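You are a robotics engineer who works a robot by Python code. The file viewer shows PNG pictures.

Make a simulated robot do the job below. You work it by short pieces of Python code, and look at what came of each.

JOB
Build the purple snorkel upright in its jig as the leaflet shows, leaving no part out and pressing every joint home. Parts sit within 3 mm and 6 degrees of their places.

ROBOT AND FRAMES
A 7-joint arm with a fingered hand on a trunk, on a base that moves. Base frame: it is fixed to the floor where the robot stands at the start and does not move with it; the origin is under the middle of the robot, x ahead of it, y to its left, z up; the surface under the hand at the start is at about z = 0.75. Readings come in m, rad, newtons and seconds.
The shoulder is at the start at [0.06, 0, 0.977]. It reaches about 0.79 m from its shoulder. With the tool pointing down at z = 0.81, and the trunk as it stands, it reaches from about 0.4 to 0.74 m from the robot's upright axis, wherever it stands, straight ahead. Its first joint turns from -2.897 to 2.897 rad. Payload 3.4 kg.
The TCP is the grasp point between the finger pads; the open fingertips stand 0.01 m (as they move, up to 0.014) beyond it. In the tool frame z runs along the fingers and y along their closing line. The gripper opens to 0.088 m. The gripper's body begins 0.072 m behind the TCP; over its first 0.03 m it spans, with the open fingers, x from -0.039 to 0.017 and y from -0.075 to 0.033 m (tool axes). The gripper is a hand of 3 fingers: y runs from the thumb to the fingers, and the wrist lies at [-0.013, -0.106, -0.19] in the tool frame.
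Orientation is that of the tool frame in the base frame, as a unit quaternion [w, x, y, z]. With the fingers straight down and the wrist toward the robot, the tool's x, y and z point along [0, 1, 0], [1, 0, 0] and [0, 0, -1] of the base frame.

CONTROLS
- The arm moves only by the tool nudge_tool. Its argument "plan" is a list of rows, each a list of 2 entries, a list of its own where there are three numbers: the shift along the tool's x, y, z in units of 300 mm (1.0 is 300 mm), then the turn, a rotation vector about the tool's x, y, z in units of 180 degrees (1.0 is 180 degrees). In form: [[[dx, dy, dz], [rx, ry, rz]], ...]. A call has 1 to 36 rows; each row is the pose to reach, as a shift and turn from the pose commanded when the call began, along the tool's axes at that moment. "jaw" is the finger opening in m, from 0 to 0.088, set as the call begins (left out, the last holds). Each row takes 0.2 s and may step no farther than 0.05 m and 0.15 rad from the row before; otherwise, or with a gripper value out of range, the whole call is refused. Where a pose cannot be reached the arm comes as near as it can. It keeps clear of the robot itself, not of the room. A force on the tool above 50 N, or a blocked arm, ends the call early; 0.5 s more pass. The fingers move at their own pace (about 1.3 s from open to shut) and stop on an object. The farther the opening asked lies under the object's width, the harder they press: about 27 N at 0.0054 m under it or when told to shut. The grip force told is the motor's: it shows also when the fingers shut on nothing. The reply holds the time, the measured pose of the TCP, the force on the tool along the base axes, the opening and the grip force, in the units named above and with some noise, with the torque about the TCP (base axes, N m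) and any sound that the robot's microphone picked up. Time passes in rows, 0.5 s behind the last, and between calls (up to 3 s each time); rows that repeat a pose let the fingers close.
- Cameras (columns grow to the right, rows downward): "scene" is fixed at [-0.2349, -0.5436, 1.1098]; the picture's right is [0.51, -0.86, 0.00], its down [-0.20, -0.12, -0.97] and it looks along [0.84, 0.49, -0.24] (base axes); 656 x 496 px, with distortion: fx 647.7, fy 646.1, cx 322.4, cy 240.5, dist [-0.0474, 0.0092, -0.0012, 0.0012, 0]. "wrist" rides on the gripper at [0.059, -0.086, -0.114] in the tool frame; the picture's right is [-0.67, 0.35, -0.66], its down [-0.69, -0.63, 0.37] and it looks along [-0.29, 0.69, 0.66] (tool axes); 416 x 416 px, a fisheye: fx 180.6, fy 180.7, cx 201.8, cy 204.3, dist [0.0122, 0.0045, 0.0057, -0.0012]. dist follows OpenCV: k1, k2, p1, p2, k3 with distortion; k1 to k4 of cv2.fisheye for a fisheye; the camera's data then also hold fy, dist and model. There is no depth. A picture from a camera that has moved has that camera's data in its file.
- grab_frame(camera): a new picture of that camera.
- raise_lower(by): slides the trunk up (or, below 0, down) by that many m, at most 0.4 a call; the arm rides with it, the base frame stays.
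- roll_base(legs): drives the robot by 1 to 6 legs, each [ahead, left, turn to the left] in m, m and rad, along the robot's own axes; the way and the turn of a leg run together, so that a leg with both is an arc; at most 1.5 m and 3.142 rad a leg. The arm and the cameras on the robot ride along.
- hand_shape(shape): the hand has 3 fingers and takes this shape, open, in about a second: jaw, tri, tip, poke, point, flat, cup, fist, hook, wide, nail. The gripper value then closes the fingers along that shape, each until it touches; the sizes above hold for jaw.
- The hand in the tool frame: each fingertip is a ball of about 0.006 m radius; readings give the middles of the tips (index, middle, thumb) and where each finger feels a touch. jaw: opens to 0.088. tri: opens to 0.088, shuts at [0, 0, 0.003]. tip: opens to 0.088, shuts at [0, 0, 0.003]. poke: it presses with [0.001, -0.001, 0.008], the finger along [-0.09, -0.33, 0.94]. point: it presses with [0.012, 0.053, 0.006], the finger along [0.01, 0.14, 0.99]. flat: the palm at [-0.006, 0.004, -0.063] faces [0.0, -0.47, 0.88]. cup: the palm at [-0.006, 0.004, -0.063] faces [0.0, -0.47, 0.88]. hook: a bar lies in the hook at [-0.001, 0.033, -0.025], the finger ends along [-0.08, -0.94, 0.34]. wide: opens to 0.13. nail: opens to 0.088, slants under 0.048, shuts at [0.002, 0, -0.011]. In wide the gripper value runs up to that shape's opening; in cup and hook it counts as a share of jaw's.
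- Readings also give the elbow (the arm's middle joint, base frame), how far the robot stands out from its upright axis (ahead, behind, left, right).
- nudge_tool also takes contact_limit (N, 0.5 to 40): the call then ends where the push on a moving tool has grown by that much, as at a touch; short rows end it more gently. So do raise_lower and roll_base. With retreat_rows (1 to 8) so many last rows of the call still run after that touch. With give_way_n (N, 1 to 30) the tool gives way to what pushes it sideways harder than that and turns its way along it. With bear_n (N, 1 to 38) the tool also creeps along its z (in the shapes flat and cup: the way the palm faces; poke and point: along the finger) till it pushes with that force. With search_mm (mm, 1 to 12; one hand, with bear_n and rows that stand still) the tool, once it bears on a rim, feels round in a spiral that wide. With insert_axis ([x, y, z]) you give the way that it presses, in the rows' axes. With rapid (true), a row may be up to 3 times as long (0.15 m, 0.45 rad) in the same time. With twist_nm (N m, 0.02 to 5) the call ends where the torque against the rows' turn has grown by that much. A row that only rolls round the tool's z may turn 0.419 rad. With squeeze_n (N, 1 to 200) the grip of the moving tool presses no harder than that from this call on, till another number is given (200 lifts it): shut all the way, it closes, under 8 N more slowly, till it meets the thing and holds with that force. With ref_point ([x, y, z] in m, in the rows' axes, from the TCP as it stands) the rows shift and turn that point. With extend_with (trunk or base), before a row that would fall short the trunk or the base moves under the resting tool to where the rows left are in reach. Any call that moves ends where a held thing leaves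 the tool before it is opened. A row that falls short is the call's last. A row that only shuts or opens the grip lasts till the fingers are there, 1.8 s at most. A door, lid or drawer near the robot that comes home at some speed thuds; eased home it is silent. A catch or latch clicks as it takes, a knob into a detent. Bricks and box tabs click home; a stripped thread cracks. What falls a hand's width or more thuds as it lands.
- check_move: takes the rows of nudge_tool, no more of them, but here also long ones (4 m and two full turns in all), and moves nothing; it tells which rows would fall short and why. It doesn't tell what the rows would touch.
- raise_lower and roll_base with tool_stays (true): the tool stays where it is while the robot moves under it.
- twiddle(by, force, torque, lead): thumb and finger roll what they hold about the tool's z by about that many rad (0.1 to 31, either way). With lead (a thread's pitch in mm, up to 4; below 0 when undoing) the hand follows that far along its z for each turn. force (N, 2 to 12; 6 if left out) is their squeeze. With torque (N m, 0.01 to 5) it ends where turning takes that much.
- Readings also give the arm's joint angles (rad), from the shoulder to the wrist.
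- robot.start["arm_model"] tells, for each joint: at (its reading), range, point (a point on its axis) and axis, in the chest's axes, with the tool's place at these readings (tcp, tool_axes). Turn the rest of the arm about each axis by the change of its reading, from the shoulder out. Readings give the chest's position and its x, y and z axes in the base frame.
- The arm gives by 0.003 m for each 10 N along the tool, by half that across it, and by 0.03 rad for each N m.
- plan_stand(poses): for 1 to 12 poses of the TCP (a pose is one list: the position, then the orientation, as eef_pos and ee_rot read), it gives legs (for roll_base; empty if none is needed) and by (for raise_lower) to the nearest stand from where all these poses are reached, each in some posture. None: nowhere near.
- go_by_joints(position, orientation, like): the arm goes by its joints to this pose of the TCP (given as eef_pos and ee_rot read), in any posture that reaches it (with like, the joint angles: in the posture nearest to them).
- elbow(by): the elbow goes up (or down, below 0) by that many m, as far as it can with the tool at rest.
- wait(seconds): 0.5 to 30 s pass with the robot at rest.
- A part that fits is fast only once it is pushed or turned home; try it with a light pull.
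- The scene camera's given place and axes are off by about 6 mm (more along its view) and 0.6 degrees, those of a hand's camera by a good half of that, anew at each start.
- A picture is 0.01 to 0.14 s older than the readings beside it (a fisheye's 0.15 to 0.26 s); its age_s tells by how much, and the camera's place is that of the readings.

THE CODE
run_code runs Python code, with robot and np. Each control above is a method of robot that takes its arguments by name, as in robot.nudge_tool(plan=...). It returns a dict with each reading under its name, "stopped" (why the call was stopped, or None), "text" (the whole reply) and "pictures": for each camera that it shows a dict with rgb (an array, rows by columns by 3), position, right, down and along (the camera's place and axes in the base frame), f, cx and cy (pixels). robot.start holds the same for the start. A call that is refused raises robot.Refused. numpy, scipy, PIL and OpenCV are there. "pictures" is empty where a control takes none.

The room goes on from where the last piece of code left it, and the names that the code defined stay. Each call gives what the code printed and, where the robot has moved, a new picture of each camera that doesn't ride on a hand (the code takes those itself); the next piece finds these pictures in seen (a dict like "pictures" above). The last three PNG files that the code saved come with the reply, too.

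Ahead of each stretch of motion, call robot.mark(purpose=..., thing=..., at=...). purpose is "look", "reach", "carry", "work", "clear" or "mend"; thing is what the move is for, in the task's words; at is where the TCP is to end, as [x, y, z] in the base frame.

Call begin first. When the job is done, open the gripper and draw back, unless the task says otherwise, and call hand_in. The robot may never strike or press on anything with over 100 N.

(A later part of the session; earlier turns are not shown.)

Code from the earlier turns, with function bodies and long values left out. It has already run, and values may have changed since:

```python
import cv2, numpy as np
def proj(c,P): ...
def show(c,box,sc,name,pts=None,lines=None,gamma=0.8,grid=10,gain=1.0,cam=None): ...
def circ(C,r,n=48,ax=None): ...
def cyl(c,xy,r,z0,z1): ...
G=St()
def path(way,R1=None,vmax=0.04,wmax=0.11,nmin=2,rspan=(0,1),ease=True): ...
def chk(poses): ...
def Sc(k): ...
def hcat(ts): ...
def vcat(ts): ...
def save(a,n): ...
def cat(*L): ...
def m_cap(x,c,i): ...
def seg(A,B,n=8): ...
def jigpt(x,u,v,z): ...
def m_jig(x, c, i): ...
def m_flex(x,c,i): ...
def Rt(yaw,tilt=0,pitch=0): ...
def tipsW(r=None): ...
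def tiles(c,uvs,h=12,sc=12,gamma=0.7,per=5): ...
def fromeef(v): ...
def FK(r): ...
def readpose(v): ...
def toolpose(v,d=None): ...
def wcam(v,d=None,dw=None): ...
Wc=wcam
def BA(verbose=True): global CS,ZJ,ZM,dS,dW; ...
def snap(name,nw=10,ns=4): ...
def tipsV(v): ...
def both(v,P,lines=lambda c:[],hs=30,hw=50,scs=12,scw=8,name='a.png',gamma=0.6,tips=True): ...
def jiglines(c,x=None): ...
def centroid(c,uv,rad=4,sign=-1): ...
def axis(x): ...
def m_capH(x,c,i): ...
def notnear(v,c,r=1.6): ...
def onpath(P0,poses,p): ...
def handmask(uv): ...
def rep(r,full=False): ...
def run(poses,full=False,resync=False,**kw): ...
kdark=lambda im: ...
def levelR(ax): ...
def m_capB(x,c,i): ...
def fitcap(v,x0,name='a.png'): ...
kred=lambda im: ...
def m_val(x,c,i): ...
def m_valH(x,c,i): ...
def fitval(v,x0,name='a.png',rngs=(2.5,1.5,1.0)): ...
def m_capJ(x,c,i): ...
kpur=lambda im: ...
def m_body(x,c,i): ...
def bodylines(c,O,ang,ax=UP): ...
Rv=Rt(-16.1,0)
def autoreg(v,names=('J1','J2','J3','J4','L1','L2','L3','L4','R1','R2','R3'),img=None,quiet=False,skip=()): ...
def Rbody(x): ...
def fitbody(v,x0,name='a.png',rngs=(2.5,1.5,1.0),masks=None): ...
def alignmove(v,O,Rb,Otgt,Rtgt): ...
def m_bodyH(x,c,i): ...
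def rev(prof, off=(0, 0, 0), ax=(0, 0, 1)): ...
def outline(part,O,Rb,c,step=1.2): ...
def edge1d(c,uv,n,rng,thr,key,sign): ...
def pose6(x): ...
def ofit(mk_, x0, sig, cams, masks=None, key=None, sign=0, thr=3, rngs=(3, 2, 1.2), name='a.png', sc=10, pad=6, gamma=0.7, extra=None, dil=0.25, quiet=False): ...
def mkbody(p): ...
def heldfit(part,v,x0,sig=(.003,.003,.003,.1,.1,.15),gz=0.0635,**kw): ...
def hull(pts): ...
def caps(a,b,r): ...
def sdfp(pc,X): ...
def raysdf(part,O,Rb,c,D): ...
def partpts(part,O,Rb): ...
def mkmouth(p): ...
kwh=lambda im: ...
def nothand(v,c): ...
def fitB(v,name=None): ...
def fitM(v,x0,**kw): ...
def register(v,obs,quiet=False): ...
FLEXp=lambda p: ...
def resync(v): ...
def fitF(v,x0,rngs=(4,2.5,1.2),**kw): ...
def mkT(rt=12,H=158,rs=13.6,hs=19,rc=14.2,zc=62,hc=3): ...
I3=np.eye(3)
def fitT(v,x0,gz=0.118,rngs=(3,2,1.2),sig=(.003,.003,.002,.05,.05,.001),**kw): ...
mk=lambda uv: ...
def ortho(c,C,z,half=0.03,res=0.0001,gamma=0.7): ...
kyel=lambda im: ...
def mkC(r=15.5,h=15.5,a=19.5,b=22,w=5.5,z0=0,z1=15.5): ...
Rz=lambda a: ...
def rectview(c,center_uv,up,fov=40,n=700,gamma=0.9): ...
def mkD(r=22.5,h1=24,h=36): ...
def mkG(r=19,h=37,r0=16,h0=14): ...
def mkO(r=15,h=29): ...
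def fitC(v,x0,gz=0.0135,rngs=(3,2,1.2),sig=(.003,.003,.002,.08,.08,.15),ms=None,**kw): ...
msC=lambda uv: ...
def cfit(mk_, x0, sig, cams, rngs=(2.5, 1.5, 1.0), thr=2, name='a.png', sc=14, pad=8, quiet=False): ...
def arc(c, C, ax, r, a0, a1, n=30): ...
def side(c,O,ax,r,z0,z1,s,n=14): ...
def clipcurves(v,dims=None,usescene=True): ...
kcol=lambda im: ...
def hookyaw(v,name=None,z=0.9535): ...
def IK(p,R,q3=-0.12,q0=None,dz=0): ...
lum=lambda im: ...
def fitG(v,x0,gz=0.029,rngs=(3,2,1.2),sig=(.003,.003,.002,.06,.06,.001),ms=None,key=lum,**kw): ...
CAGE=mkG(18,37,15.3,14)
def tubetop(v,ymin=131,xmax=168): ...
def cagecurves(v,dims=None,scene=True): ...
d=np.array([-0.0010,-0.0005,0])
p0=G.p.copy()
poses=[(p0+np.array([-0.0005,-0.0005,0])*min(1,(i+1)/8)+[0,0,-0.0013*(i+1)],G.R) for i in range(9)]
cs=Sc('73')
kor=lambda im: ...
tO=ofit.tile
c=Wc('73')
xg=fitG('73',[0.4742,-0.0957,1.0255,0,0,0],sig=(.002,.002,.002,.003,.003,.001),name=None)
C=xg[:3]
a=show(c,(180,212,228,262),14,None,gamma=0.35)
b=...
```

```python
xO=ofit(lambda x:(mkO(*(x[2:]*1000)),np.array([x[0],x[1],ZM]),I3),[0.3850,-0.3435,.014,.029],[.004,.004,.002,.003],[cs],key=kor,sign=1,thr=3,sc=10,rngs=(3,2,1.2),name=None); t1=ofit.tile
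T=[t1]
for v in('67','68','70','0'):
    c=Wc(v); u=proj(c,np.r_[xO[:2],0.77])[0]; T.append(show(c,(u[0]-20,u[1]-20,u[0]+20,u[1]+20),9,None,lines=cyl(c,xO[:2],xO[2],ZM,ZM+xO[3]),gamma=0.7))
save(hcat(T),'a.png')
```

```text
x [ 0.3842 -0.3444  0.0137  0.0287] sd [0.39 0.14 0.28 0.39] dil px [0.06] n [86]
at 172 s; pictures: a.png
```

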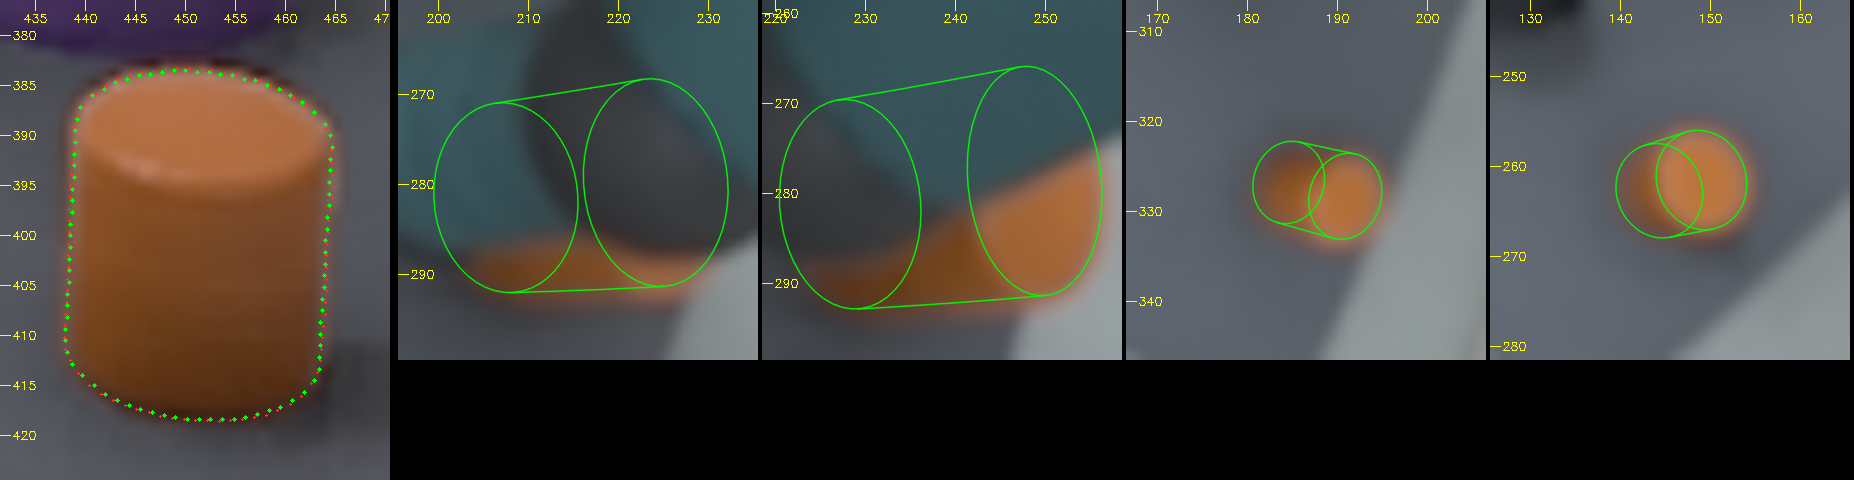

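```python
robot.mark(purpose='clear',thing='black cage',at=[0.4755,-0.0945,1.08])
p0=G.p.copy()
r=run([(p0+[0,0,0.004],G.R),(p0+[0,0,0.0072],G.R),(p0+[0,0,0.008],G.R)],jaw=0.046,squeeze_n=11)
FP=np.array([0.3834,-0.3449,ZM])
if r['gripper_width']>0.040:
    robot.mark(purpose='reach',thing='orange float',at=[0.3845,-0.344,0.808])
    p0=G.p.copy()
    poses=path([p0+[0,-0.001,0.018],p0+[-0.008,-0.025,0.032],[0.44,-0.19,1.06],[0.398,-0.305,0.93],[0.386,-0.340,0.845],[0.3845,-0.344,0.808]],Rv,vmax=0.028)
    print(len(poses)); c=chk(poses)
    if 'every row is in reach' in c['text']: r=run(poses,full=True)
snap('74'); autoreg('74',skip=('L4',))
FLOAT=mkO(13.9,28.8)
def fitO(v,x0,gz=0.024,rngs=(3,2,1.2),sig=(.003,.003,.002,.06,.06,.001),ms=None,**kw):
    m1=notnear(v,Sc(v),1.3)
    return heldfit(FLOAT,v,x0,sig=sig,thr=3,sc=[10,10],pad=12,gz=gz,rngs=rngs,key=kor,sign=1,masks=[(lambda uv:m1(uv)&ms(uv)) if ms else m1,nothand(v,Wc(v))],**kw)
xo=fitO('74',[*FP,0,0,0],sig=(.003,.003,.0007,.003,.003,.001))
```

```text
t 173.1 | pos [0.4755, -0.0957, 1.0523] err mm [-0.8 -0.6 -2.2] rot err deg [0.02 0.16 0.  ]
   ft_force: [-0.2, 0.5, -0.1] | moment: [0.03, 0.0, -0.04] | gripper_width: 0.0452 | grasp_force: 0.1 | fingertips: [[0.0047, 0.0289, 0.0029], [-0.0092, 0.0286, 0.003], [0.0, -0.0295, 0.002]] | joint angles: [0.253, -0.065, 0.007, 1.508, -0.024, 1.052, 0.04]
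21
every row is in reach
fingertips at the last pose, as now bent (base frame): [[0.414, -0.348, 0.805], [0.41, -0.361, 0.805], [0.356, -0.336, 0.805]]
t: 178.5
eef_pos: [0.3869, -0.3445, 0.808]
ee_rot: [0.0, 0.799, 0.601, 0.0]
ft_force: [0.6, -0.7, 0.0]
moment: [-0.01, 0.0, -0.02]
gripper_width: 0.0452
grasp_force: 0.1
shape: jaw
fingertips: [[0.0047, 0.0289, 0.0029], [-0.0089, 0.0292, 0.0034], [0.0, -0.0295, 0.002]]
joint angles: [0.723, 0.344, -0.291, 1.829, 0.892, 0.648, -1.335]
elbow: [0.1382, -0.0865, 1.1393]
joints allow a turn about the tool's z of: [2.967, -1.745]
trunk travel left (down, up): [-0.38, 0.21]
robot x, y, heading: [-0.0003, 0.0029, 0.004]
stands out: [0.44, 0.245, 0.24, 0.379]
chest position: [-0.0003, -0.0006, 0.9068]
chest axes: [[1.0, 0.0, 0.0005], [0.0, 1.0, 0.0], [-0.0005, 0.0, 1.0]]
reg 74 d mm [-1.   0.3 -1. ] deg [-0.04  0.02  0.09] {'J2': (-0.1, 0.1), 'R2': (0.0, -0.1)}
x [ 0.3833 -0.3449  0.7551  0.0006  0.0014  0.    ] sd [0.1  0.08 0.12 2.83 3.22 1.  ] dil px [-0.11 -0.38] n [87, 63]
tool [ 0.3852 -0.3437  0.8069] tilt, yaw [0.  0.1 0. ] grip pt in tool [-0.0016 -0.0014  0.0278]
at 178 s; pictures: scene, a.png
```

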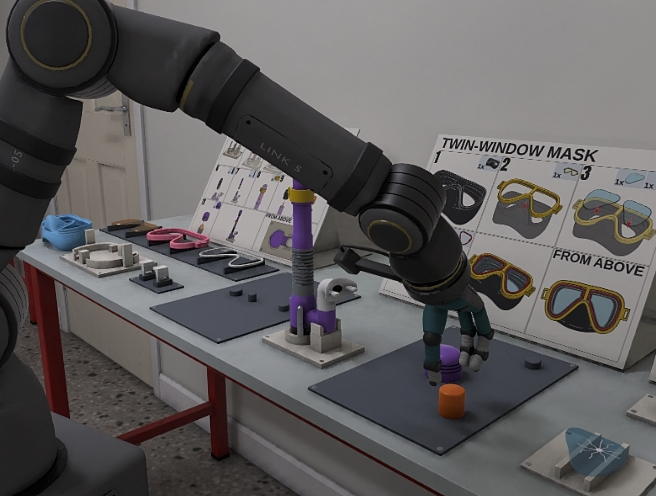

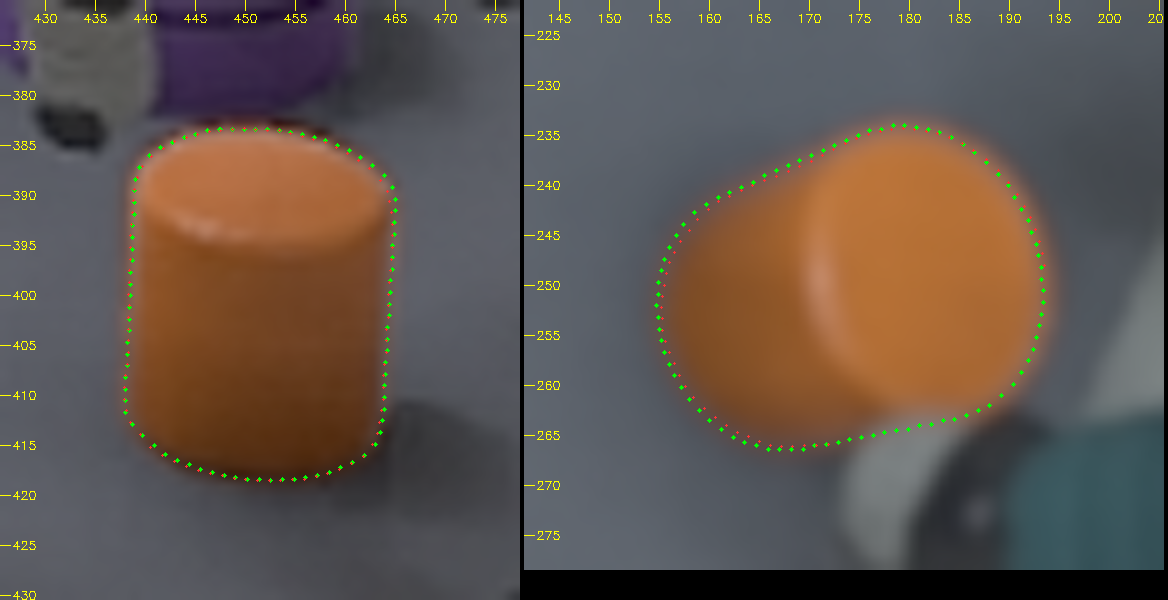

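```python
robot.mark(purpose='reach',thing='orange float',at=[0.3845,-0.344,0.7815])
p0=G.p.copy(); d=-0.0004*Rv[:,0]-0.0007*Rv[:,1]; d[2]=0
r=run(path([p0+d+[0,0,-0.012],p0+d+[0,0,-0.026]],Rv,vmax=0.009),jaw=0.037,contact_limit=3)
snap('75'); autoreg('75',skip=('L4',)); xo=fitO('75',[0.3833,-0.3449,ZM,0,0,0],sig=(.003,.003,.0007,.003,.003,.001))
```

```text
t 180.1 | pos [0.385, -0.3442, 0.7818] err mm [ 1.3 -0.  -0.2] rot err deg [ 0. -0.  0.]
   ft_force: [0.5, 0.1, -0.5] | moment: [0.01, -0.01, -0.03] | gripper_width: 0.0373 | grasp_force: 0.0 | fingertips: [[0.0052, 0.0245, 0.0035], [-0.0089, 0.0246, 0.0036], [0.0002, -0.0246, 0.0021]] | joint angles: [0.759, 0.391, -0.255, 1.854, 0.976, 0.602, -1.436]
reg 75 d mm [-0.2  0.1  0.1] deg [-0.02  0.01  0.1 ] {'J2': (-0.1, 0.0), 'R2': (0.1, -0.1)}
x [ 0.3833 -0.3452  0.7555  0.0014  0.0014 -0.    ] sd [0.15 0.14 0.17 3.46 3.53 1.  ] dil px [-0.16 -0.25] n [57, 58]
tool [ 0.3845 -0.3445  0.7815] tilt, yaw [ 0.1  0.1 -0. ] grip pt in tool [-0.0009 -0.0009  0.0021]
at 180 s; pictures: scene, a.png
```

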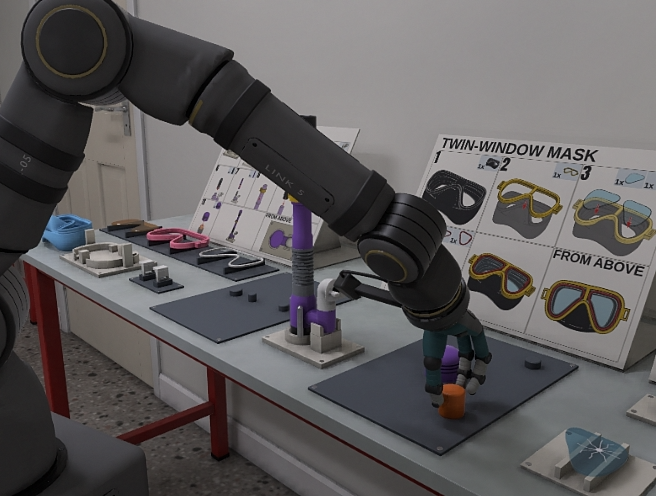

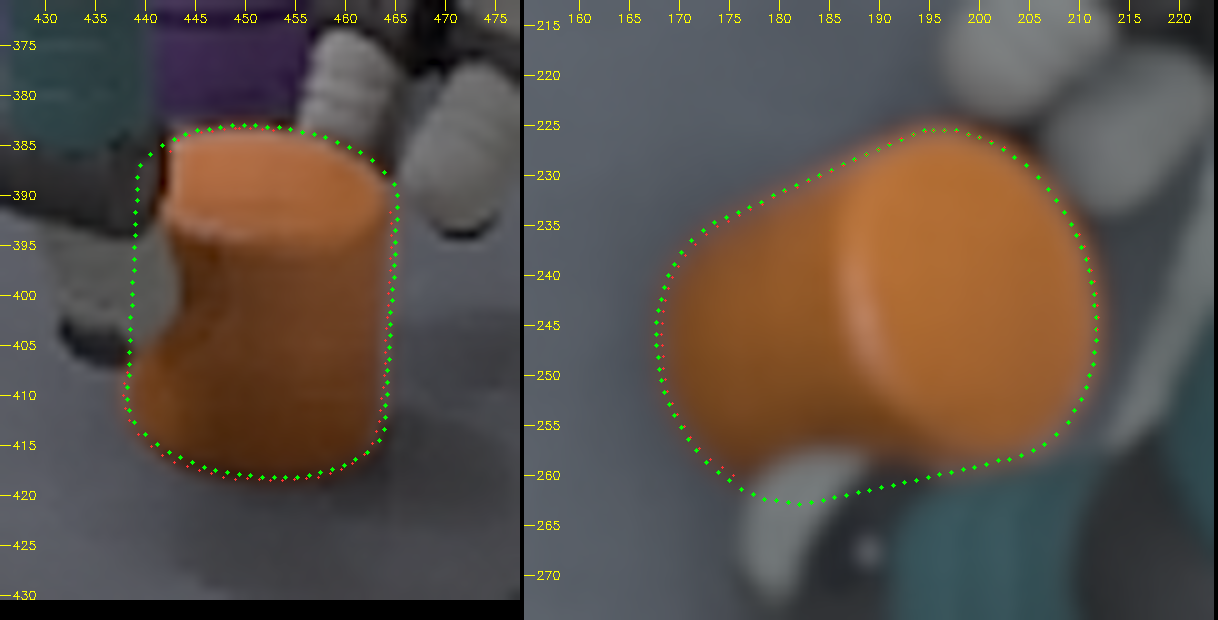

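```python
r=run([(G.p,G.R)],jaw=0.0,squeeze_n=10)
snap('76'); autoreg('76',skip=('L4',)); xo=fitO('76',[0.3833,-0.3449,ZM,0,0,0],name='b.png')
ok=r.get('touch') and sum(t is not None for t in r['touch'])==3
if ok:
    robot.mark(purpose='carry',thing='orange float',at=[0.4760,-0.0948,1.103])
    p0=G.p.copy()
    r=run(path([p0+[0,0,0.018]],vmax=0.008))
    if not r['stopped'] and r.get('touch') and sum(t is not None for t in r['touch'])>=2:
        poses=path([[0.387,-0.335,0.86],[0.41,-0.27,1.01],[0.446,-0.17,1.098],[0.470,-0.108,1.109],[0.4755,-0.0950,1.103]],Rv,vmax=0.032)
        print(len(poses)); c=chk(poses)
        if 'every row is in reach' in c['text']: r=run(poses)
    snap('77'); autoreg('77',skip=('L4',))
    both('77',np.array([0.475,-0.0956,1.07]),lambda c:cyl(c,(0.4748,-0.0964),0.018,1.045,1.0629),hs=40,hw=55,scs=10,scw=7)
```

```text
t 181.7 | pos [0.385, -0.3441, 0.7815] err mm [ 1.3  0.1 -0.5] rot err deg [ 0. -0.  0.]
   ft_force: [0.7, 0.1, 0.2] | mean force: [-0.03, 0.03, 0.23] | moment: [0.01, 0.0, 0.02] | gripper_width: 0.0205 | grasp_force: 9.8 | fingertips: [[0.0054, 0.0161, 0.0034], [-0.0093, 0.0151, 0.0036], [0.0005, -0.0181, 0.0018]] | touch: [[0.0036, 0.0132, 0.0033], [-0.0081, 0.0124, 0.0033], [-0.0006, -0.0146, 0.0012]] | joint angles: [0.759, 0.393, -0.255, 1.854, 0.976, 0.6, -1.436]
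reg 76 d mm [-0.2  0.2 -0.6] deg [-0.02  0.18  0.14] {'J2': (-0.1, -0.1), 'R2': (0.1, -0.0), 'R3': (-0.8, 0.2)}
x [ 0.383  -0.3447  0.7549  0.0359  0.0114 -0.    ] sd [ 0.22  0.18  0.17 18.11 15.82  1.  ] dil px [-0.   -0.94] n [48, 30]
tool [ 0.3844 -0.3443  0.7806] tilt, yaw [ 2.1  0.7 -0. ] grip pt in tool [-0.0002 -0.0005  0.0017]
t 182.7 | pos [0.3838, -0.3434, 0.7993] err mm [ 0.1  0.8 -0.7] rot err deg [ 0. -0.  0.]
   ft_force: [-0.2, 0.4, -0.2] | moment: [-0.02, 0.0, -0.01] | gripper_width: 0.0204 | grasp_force: 10.5 | fingertips: [[0.0054, 0.0161, 0.0034], [-0.0087, 0.0147, 0.0035], [-0.0008, -0.0183, 0.0033]] | touch: [[0.0034, 0.0118, 0.003], [-0.0075, 0.012, 0.0032], [0.0004, -0.0137, 0.0031]] | joint angles: [0.738, 0.356, -0.278, 1.841, 0.918, 0.632, -1.37]
19
every row is in reach
fingertips at the last pose, as now bent (base frame): [[0.493, -0.094, 1.099], [0.488, -0.107, 1.099], [0.458, -0.089, 1.099]]
t 187.2 | pos [0.476, -0.0923, 1.1019] err mm [ 0.5  2.7 -1.1] rot err deg [-0. -0.  0.]
   ft_force: [1.2, -0.1, -0.7] | moment: [-0.02, 0.0, 0.0] | gripper_width: 0.0213 | grasp_force: 10.1 | fingertips: [[0.0054, 0.0161, 0.0034], [-0.0087, 0.0147, 0.0035], [0.0006, -0.0183, 0.0021]] | touch: [[0.003, 0.0122, 0.0021], [-0.0087, 0.0122, 0.0032], [0.0003, -0.0143, 0.0017]] | joint angles: [0.209, -0.003, -0.031, 1.276, -0.028, 1.225, 0.04]
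reg 77 d mm [-1.1 -0.5  0.4] deg [-0.05  0.09 -0.03] {'J1': (-0.4, 0.0), 'J2': (0.1, 0.2), 'J4': (0.1, -0.3), 'L1': (0.2, 0.0), 'R1': (-0.1, 0.2)}
at 187 s; pictures: scene, b.png, a.png
```

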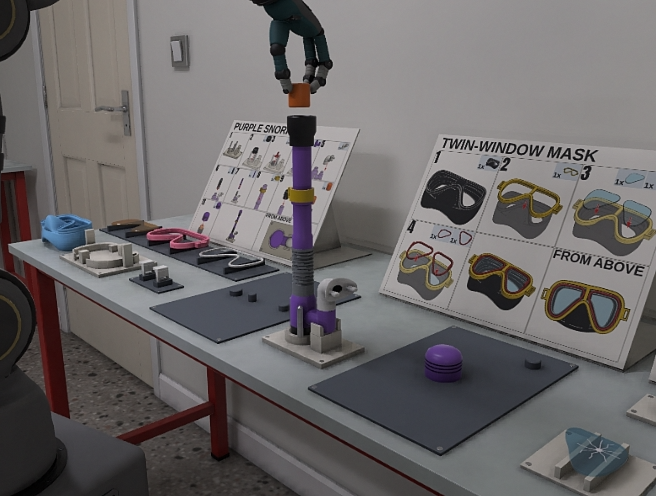

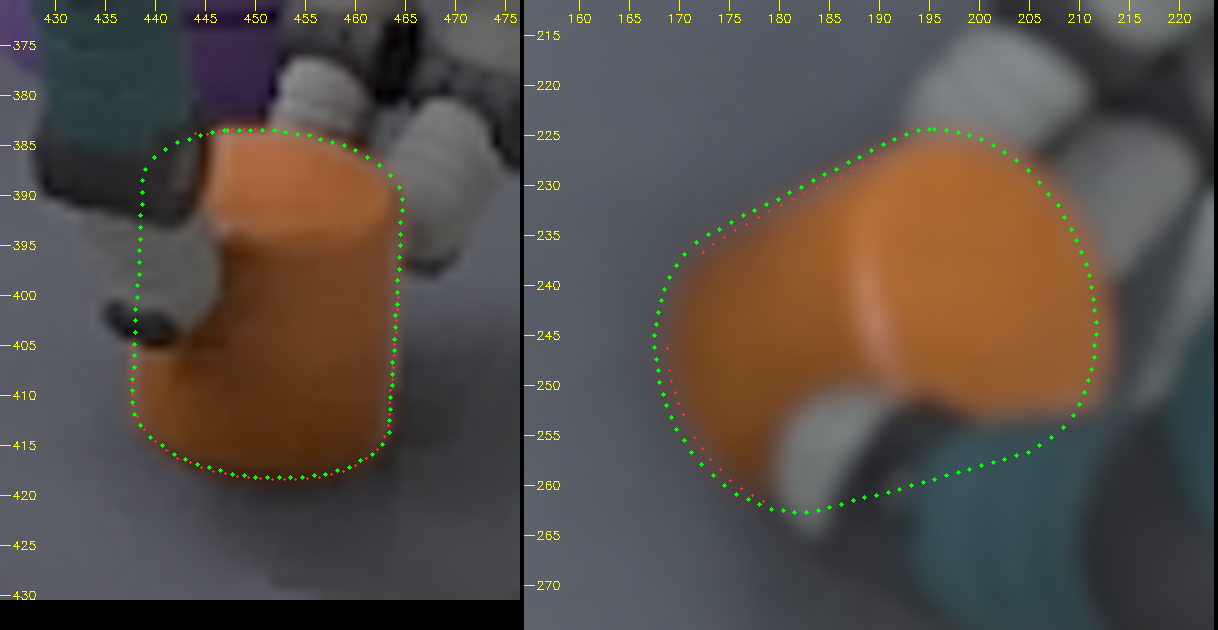

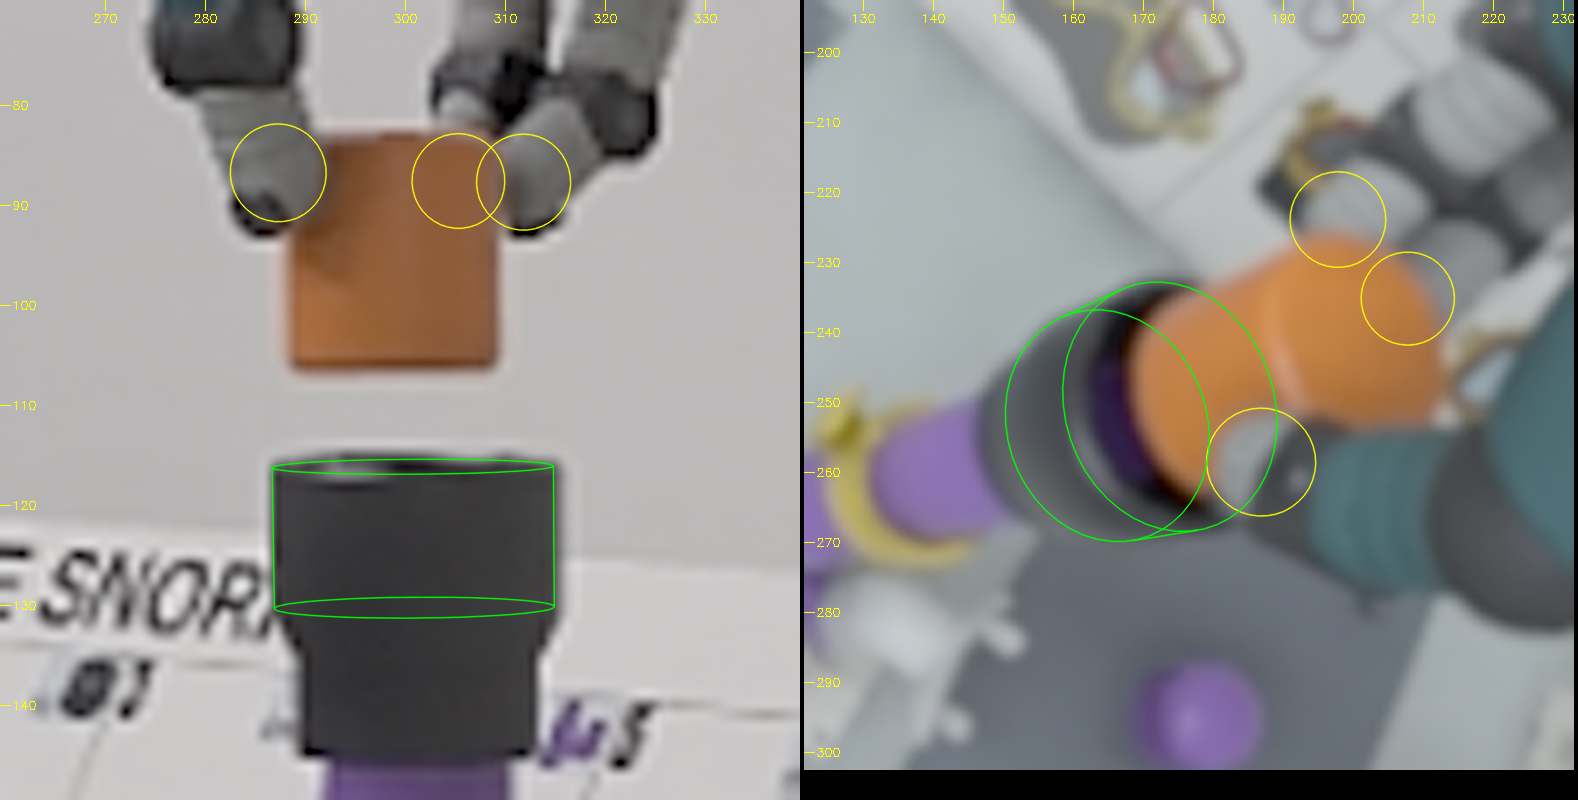

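```python
xo=fitO('77',[0.4745,-0.0935,1.075,0,0,0],sig=(.003,.003,.002,.02,.02,.001),name=None); t1=ofit.tile
def cagefit(v,ymin=0,xmax=166):
    cs,cw=Sc(v),Wc(v)
    x=ofit(lambda x:(CAGE,np.array(x),I3),(0.4750,-0.0962,1.0259),(.002,.002,.001),[cs,cw],masks=[lambda uv:(uv[:,1]>ymin)&(uv[:,1]<143),lambda uv:(uv[:,0]<xmax)|((uv[:,0]<xmax+10)&(uv[:,1]<240))],key=lum,sign=-1,thr=2,rngs=(2,1.2),sc=10,name=None)
    return x
xg=cagefit('77'); save(vcat([t1,ofit.tile]),'a.png')
```

```text
x [ 0.4731 -0.0948  1.0759 -0.0106 -0.0057 -0.    ] sd [ 0.16  0.2   0.12 12.42 11.9   1.  ] dil px [-0.06 -0.4 ] n [48, 43]
tool [ 0.475  -0.0936  1.1019] tilt, yaw [-0.6 -0.3 -0. ] grip pt in tool [-0.0019 -0.0017  0.0021]
x [ 0.4751 -0.0966  1.0261] sd [0.13 0.12 0.18] dil px [ 0.42 -0.16] n [71, 52]
at 187 s; pictures: a.png
```

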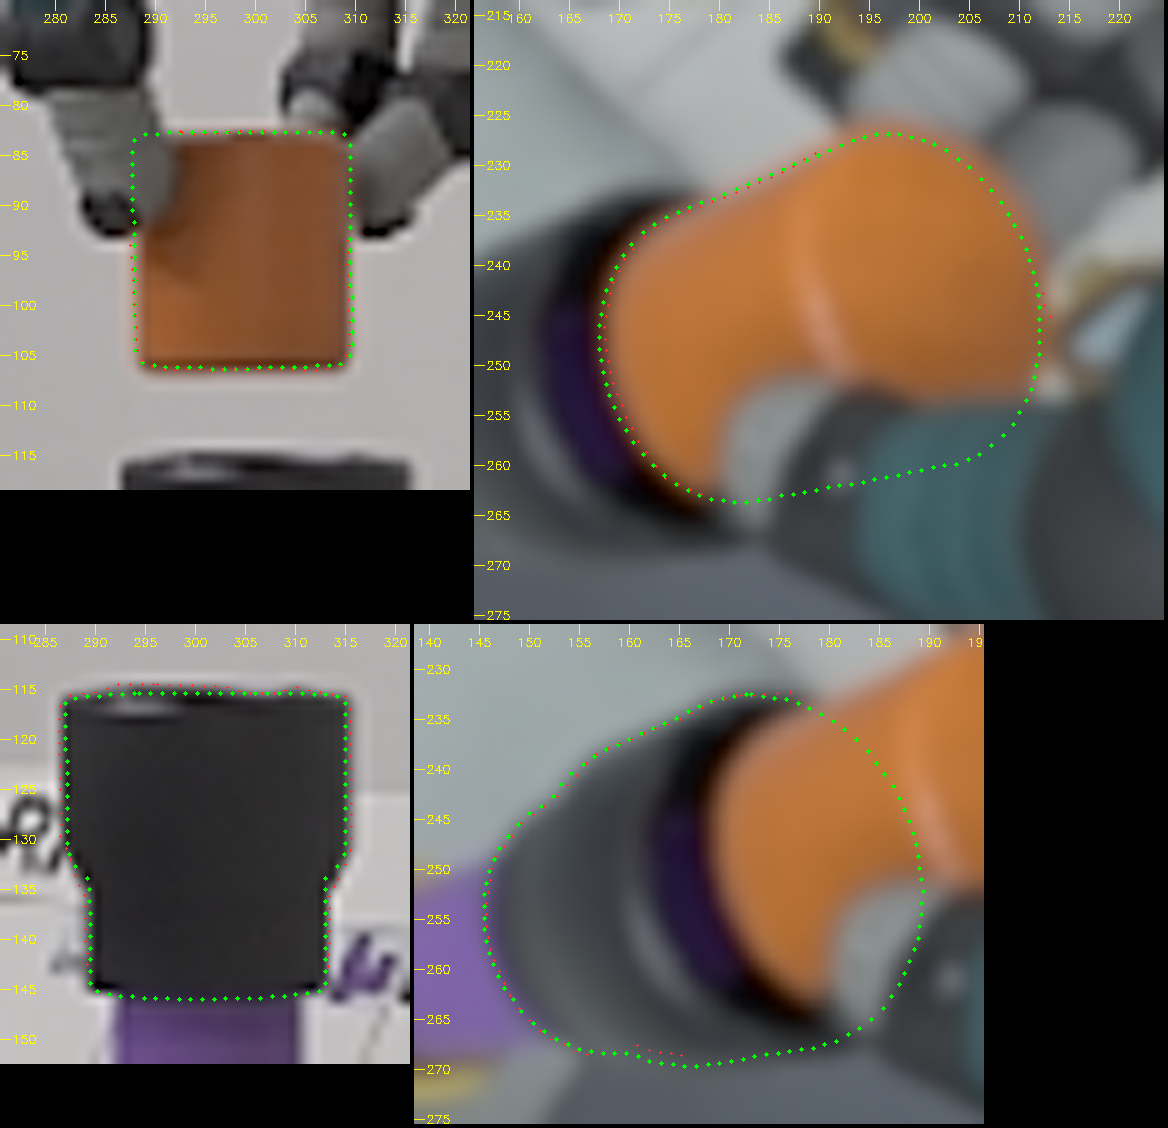

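```python
p0=G.p.copy()
r=run(path([p0+[0.0016,-0.0014,-0.0108]],vmax=0.005),contact_limit=3)
snap('78'); autoreg('78',skip=('L4',))
xo=fitO('78',[0.475,-0.0964,1.065,0,0,0],sig=(.003,.003,.002,.02,.02,.001),name=None); t1=ofit.tile
xg=cagefit('78',ymin=118,xmax=168); save(vcat([t1,ofit.tile]),'a.png')
```

```text
t 188.3 | pos [0.4776, -0.0944, 1.0909] err mm [ 0.5  2.  -1.3] rot err deg [-0. -0.  0.]
   ft_force: [1.0, -0.9, 0.3] | moment: [0.01, -0.02, -0.01] | gripper_width: 0.0213 | grasp_force: 10.0 | fingertips: [[0.0054, 0.0161, 0.0034], [-0.0087, 0.0147, 0.0035], [0.0006, -0.0183, 0.0021]] | touch: [[0.0028, 0.012, 0.0032], [-0.0081, 0.0116, 0.0027], [-0.0005, -0.0139, 0.0023]] | joint angles: [0.211, -0.012, -0.033, 1.321, -0.024, 1.187, 0.037]
reg 78 d mm [-0.4 -0.1  0.9] deg [-0.02  0.04 -0.02] {'J1': (-0.7, 0.0), 'J2': (0.3, 0.2), 'J4': (0.1, -0.6), 'L1': (0.0, -0.0), 'R1': (-0.0, 0.2)}
x [ 0.4748 -0.0963  1.0658 -0.0006  0.0011 -0.    ] sd [ 0.15  0.15  0.11 10.95 10.28  1.  ] dil px [-0.11 -0.13] n [47, 42]
tool [ 0.4766 -0.0946  1.0915] tilt, yaw [-0.   0.1 -0. ] grip pt in tool [-0.002  -0.0013  0.0017]
x [ 0.4746 -0.0969  1.0259] sd [0.13 0.11 0.37] dil px [0.43 0.09] n [41, 47]
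at 188 s; pictures: scene, a.png
```

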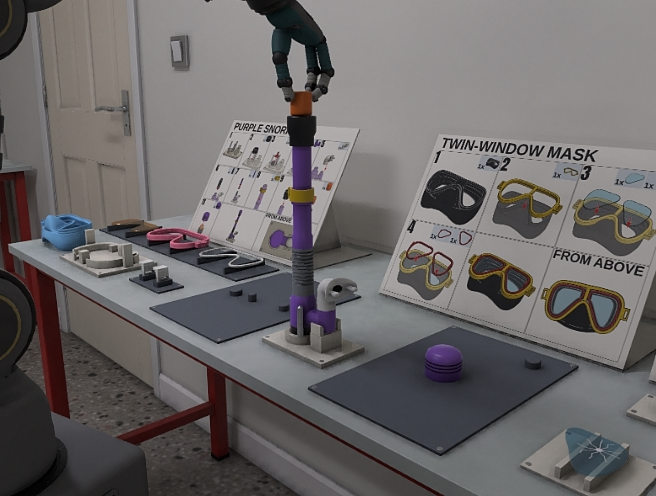

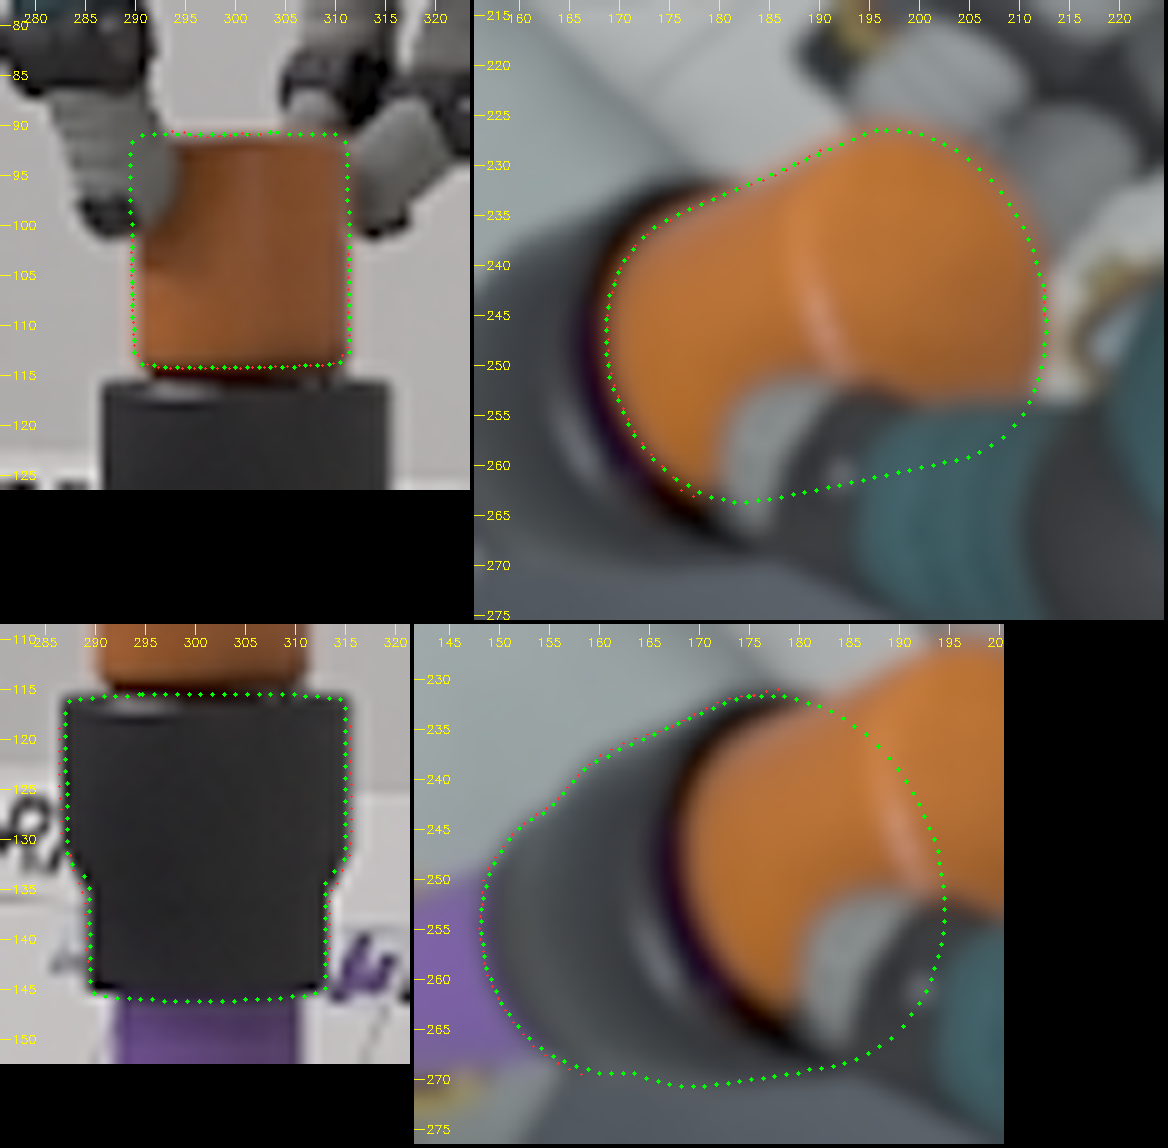

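```python
p0=G.p.copy(); d=np.array([-0.0001,-0.0004,0])
poses=[(p0+d+[0,0,-z],G.R) for z in (0.002,0.005,0.008,0.011,0.014,0.016,0.0175,0.019,0.0205,0.022)]
r=run(poses,contact_limit=3)
snap('79'); autoreg('79',skip=('L4',)); print(toolpose('79')[0])
both('79',np.array([0.475,-0.0956,1.065]),hs=30,hw=40,scs=12,scw=9,tips=False)
```

```text
t 190.8 | pos [0.4767, -0.0953, 1.0756] err mm [-0.3  1.5  0. ] rot err deg [-0. -0.  0.]
   ft_force: [-0.2, 0.1, 1.9] | moment: [0.0, 0.02, -0.02] | gripper_width: 0.0202 | grasp_force: 9.6 | fingertips: [[0.0048, 0.0162, 0.0032], [-0.008, 0.0151, 0.0029], [-0.0003, -0.0191, 0.0032]] | touch: [[0.0036, 0.0114, 0.003], [-0.0076, 0.012, 0.0049], [-0.0002, -0.0147, 0.0035]] | joint angles: [0.211, -0.035, -0.035, 1.407, -0.024, 1.126, 0.037] | stopped in row 10: the force on the tool changed by as much as was asked; the commanded pose now lies on the row's line, as far along as the tool got
reg 79 d mm [ 0.1 -0.3  0.3] deg [-0.03 -0.01 -0.  ] {'J1': (-0.4, -0.0), 'J2': (0.2, 0.1), 'J4': (0.1, -0.2), 'L1': (0.2, 0.1), 'R1': (-0.1, 0.0)}
[ 0.4768 -0.0958  1.0747]
at 191 s; pictures: scene, a.png
```

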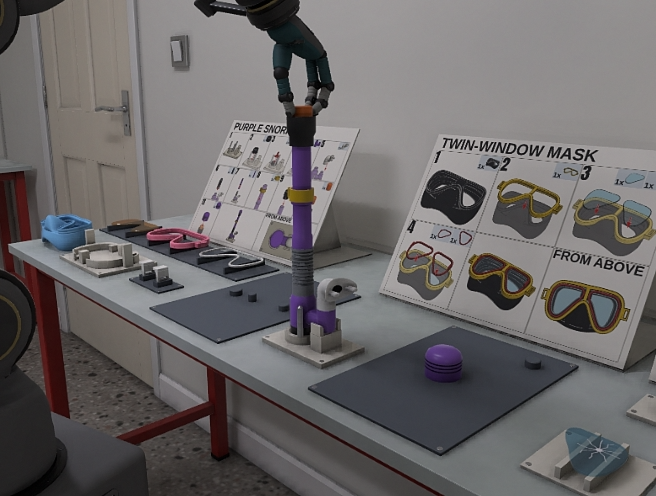

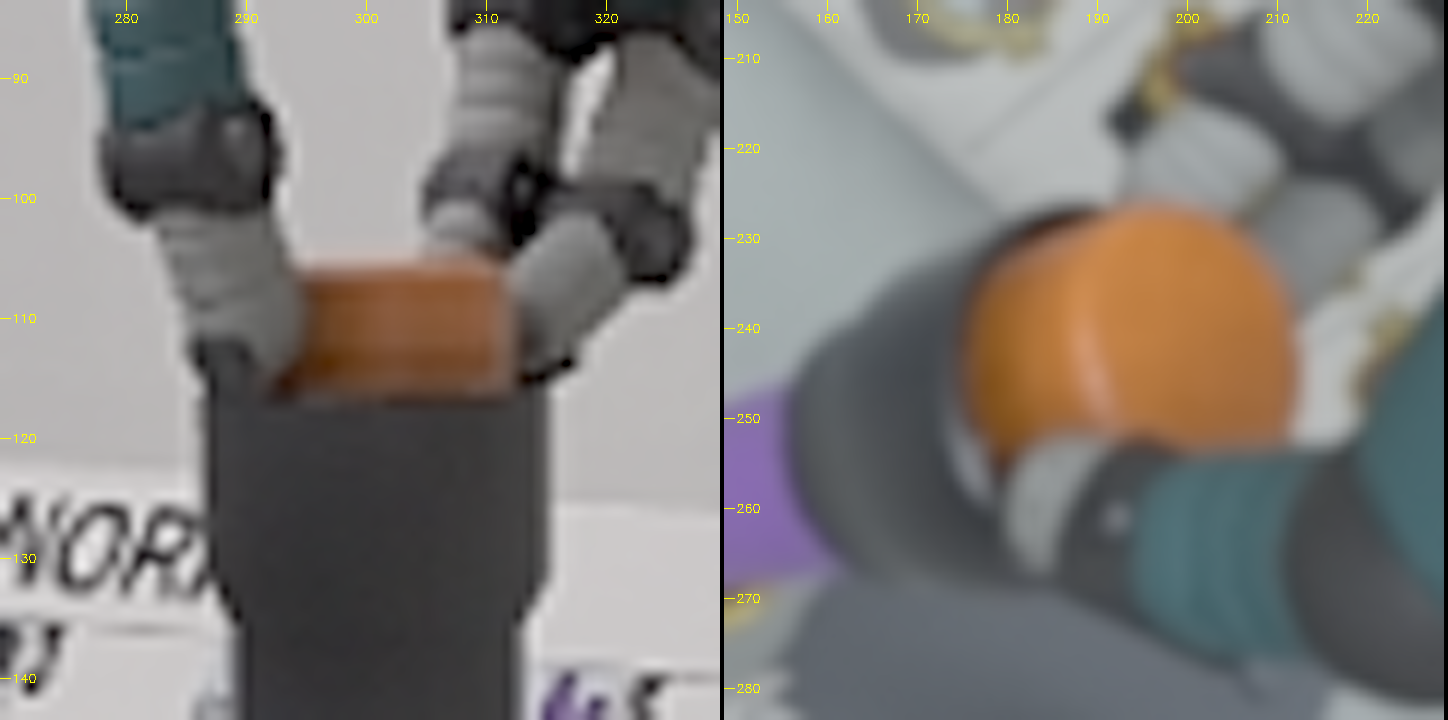

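```python
robot.mark(purpose='clear',thing='orange float',at=[0.4767,-0.0953,1.094])
p0=G.p.copy()
r=run([(p0+[0,0,0.0007],G.R),(p0+[0,0,0.0012],G.R),(p0+[0,0,0.004],G.R),(p0+[0,0,0.011],G.R),(p0+[0,0,0.019],G.R)],jaw=0.056)
snap('80'); autoreg('80',skip=('L4',)); print(toolpose('80')[0])
xo=fitO('80',[0.4748,-0.0965,1.047,0,0,0],sig=(.003,.003,.003,.03,.03,.001),name='b.png',ms=lambda uv:uv[:,1]<114.5,rngs=(4,2.5,1.2))
both('80',np.array([0.475,-0.0956,1.065]),hs=30,hw=40,scs=12,scw=9,tips=False)
```

```text
t 193.4 | pos [0.4767, -0.0952, 1.0926] err mm [-0.3  1.6 -2. ] rot err deg [-0. -0.  0.]
   ft_force: [0.2, -0.3, 0.4] | moment: [0.0, -0.01, -0.07] | gripper_width: 0.0567 | grasp_force: 0.0 | fingertips: [[0.0046, 0.0342, 0.0034], [-0.0092, 0.0339, 0.0029], [0.0, -0.0348, 0.0024]] | joint angles: [0.211, -0.009, -0.035, 1.312, -0.023, 1.194, 0.035]
reg 80 d mm [0.  0.3 0.2] deg [ 0.01  0.   -0.02] {'J1': (-0.5, -0.0), 'J2': (0.1, 0.0), 'J4': (-0.0, -0.1), 'L1': (0.3, -0.0), 'R1': (-0.0, 0.2)}
[ 0.477  -0.095   1.0913]
x [ 0.4734 -0.0959  1.0471 -0.0007  0.004   0.    ] sd [ 0.32  0.3   0.21 15.18 14.4   1.  ] dil px [-0.12 -0.05] n [33, 37]
tool [ 0.477  -0.095   1.0913] tilt, yaw [-0.   0.2  0. ] grip pt in tool [-0.0018 -0.0032  0.0203]
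at 193 s; pictures: scene, b.png, a.png
```

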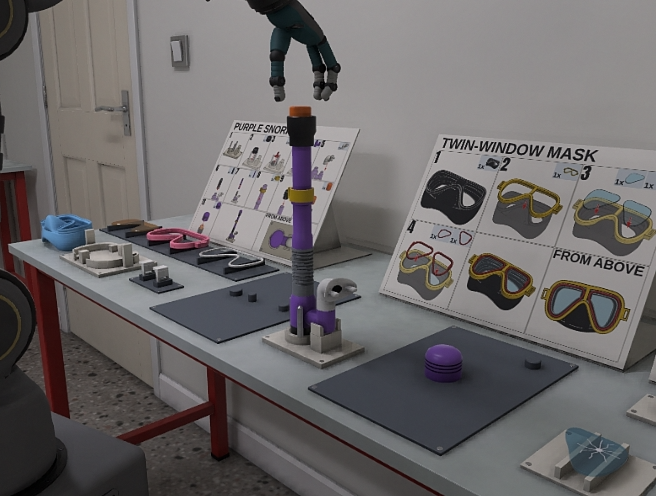

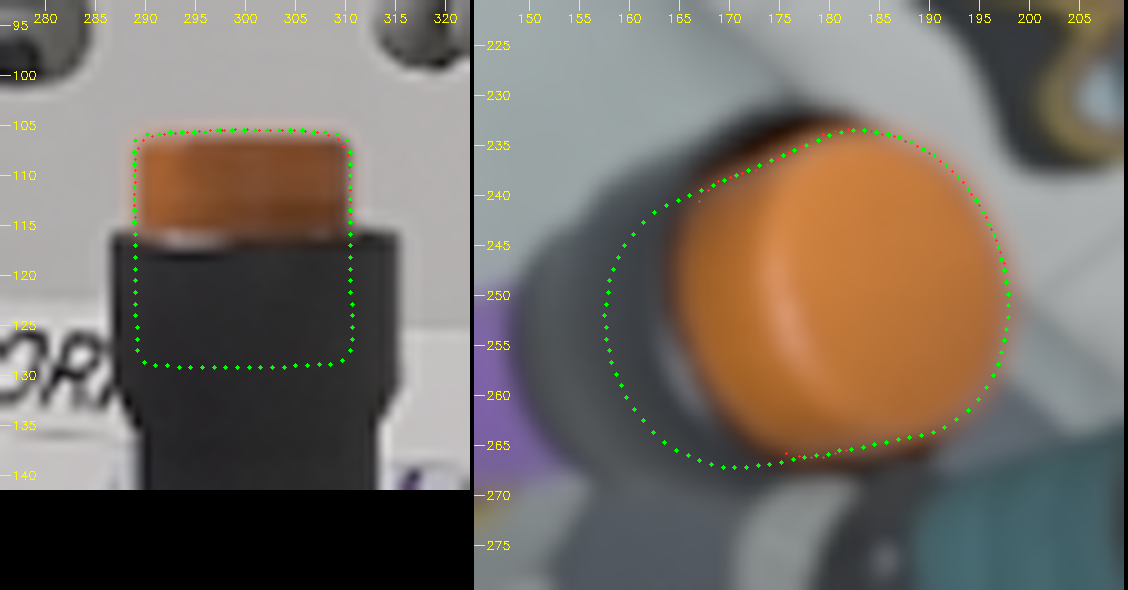

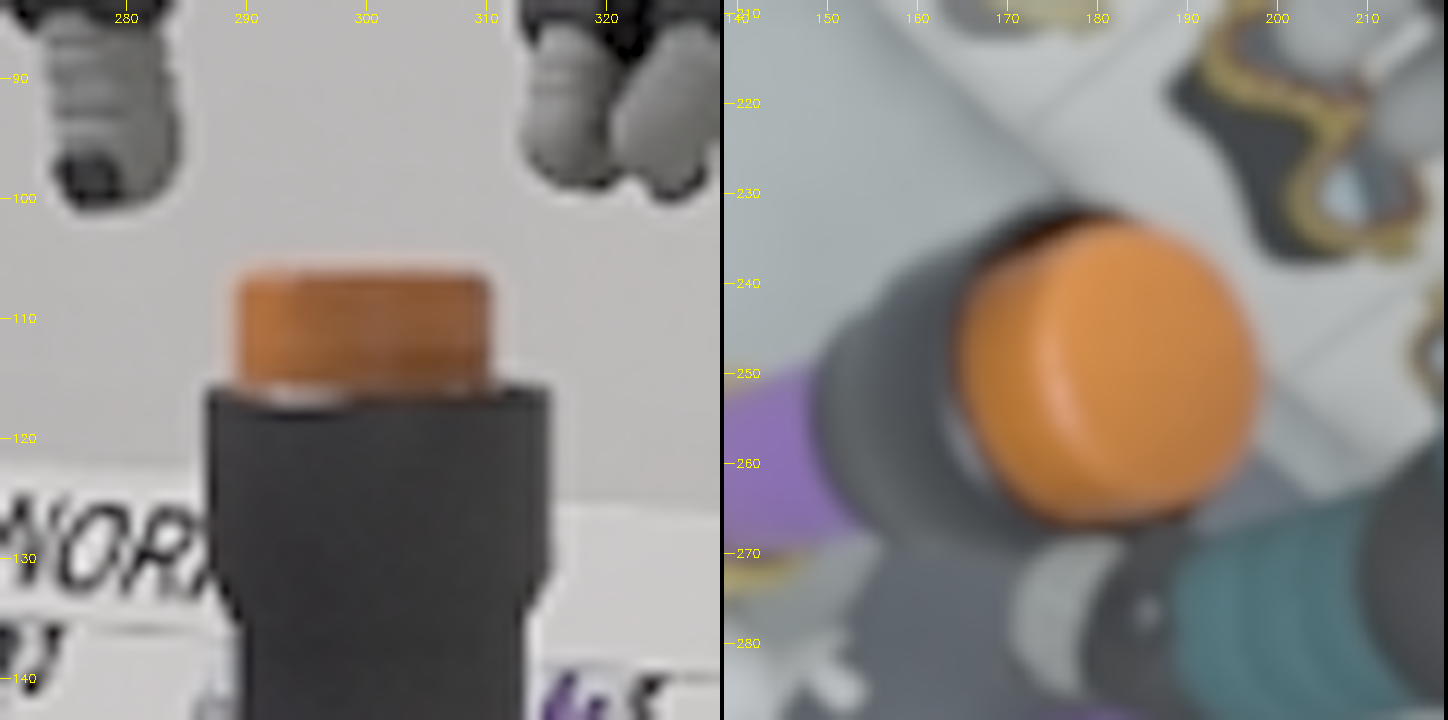

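```python
DP=np.array([0.471,-0.3028,ZM]); DOME=mkD(22.5,23,37.5)
robot.mark(purpose='reach',thing='purple dome cap',at=[0.4715,-0.302,0.81])
p0=G.p.copy()
poses=path([p0+[-0.003,-0.025,0.004],[0.466,-0.185,1.055],[0.468,-0.275,0.93],[0.471,-0.299,0.85],[0.4715,-0.302,0.81]],Rv,vmax=0.028)
print(len(poses)); c=chk(poses)
if 'every row is in reach' in c['text']: r=run(poses)
snap('81'); autoreg('81',skip=('L4',))
def fitD(v,x0,gz=0.017,rngs=(3,2,1.2),sig=(.003,.003,.002,.06,.06,.001),ms=None,mw=None,**kw):
    m1=notnear(v,Sc(v),1.3); m2=nothand(v,Wc(v))
    return heldfit(DOME,v,x0,sig=sig,thr=3,sc=[10,10],pad=12,gz=gz,rngs=rngs,key=kpur,sign=1,masks=[(lambda uv:m1(uv)&ms(uv)) if ms else m1,(lambda uv:m2(uv)&mw(uv)) if mw else m2],**kw)
xd=fitD('81',[*DP,0,0,0],sig=(.003,.003,.0007,.003,.003,.001))
```

```text
18
every row is in reach
fingertips at the last pose, as now bent (base frame): [[0.506, -0.307, 0.805], [0.502, -0.321, 0.805], [0.438, -0.293, 0.805]]
t 197.5 | pos [0.4721, -0.3022, 0.8085] err mm [ 0.6 -0.2 -1.5] rot err deg [-0. -0.  0.]
   ft_force: [-0.4, -0.5, 0.3] | moment: [0.0, 0.01, -0.01] | gripper_width: 0.0567 | grasp_force: 0.0 | fingertips: [[0.0046, 0.0342, 0.0034], [-0.0092, 0.0339, 0.0029], [0.0, -0.0348, 0.0024]] | joint angles: [0.637, 0.417, -0.134, 1.705, 0.686, 0.527, -0.977]
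reg 81 d mm [-1.1  0.3 -0.2] deg [-0.04  0.04  0.25] {'J3': (-0.5, 0.1), 'R2': (0.2, -0.2)}
x [ 0.4698 -0.3023  0.7548 -0.0006 -0.0003 -0.    ] sd [0.11 0.09 0.12 2.45 2.6  1.  ] dil px [-0.2  -0.21] n [99, 88]
tool [ 0.4709 -0.3021  0.8084] tilt, yaw [-0. -0. -0.] grip pt in tool [-0.0004 -0.001   0.0366]
at 197 s; pictures: scene, a.png
```

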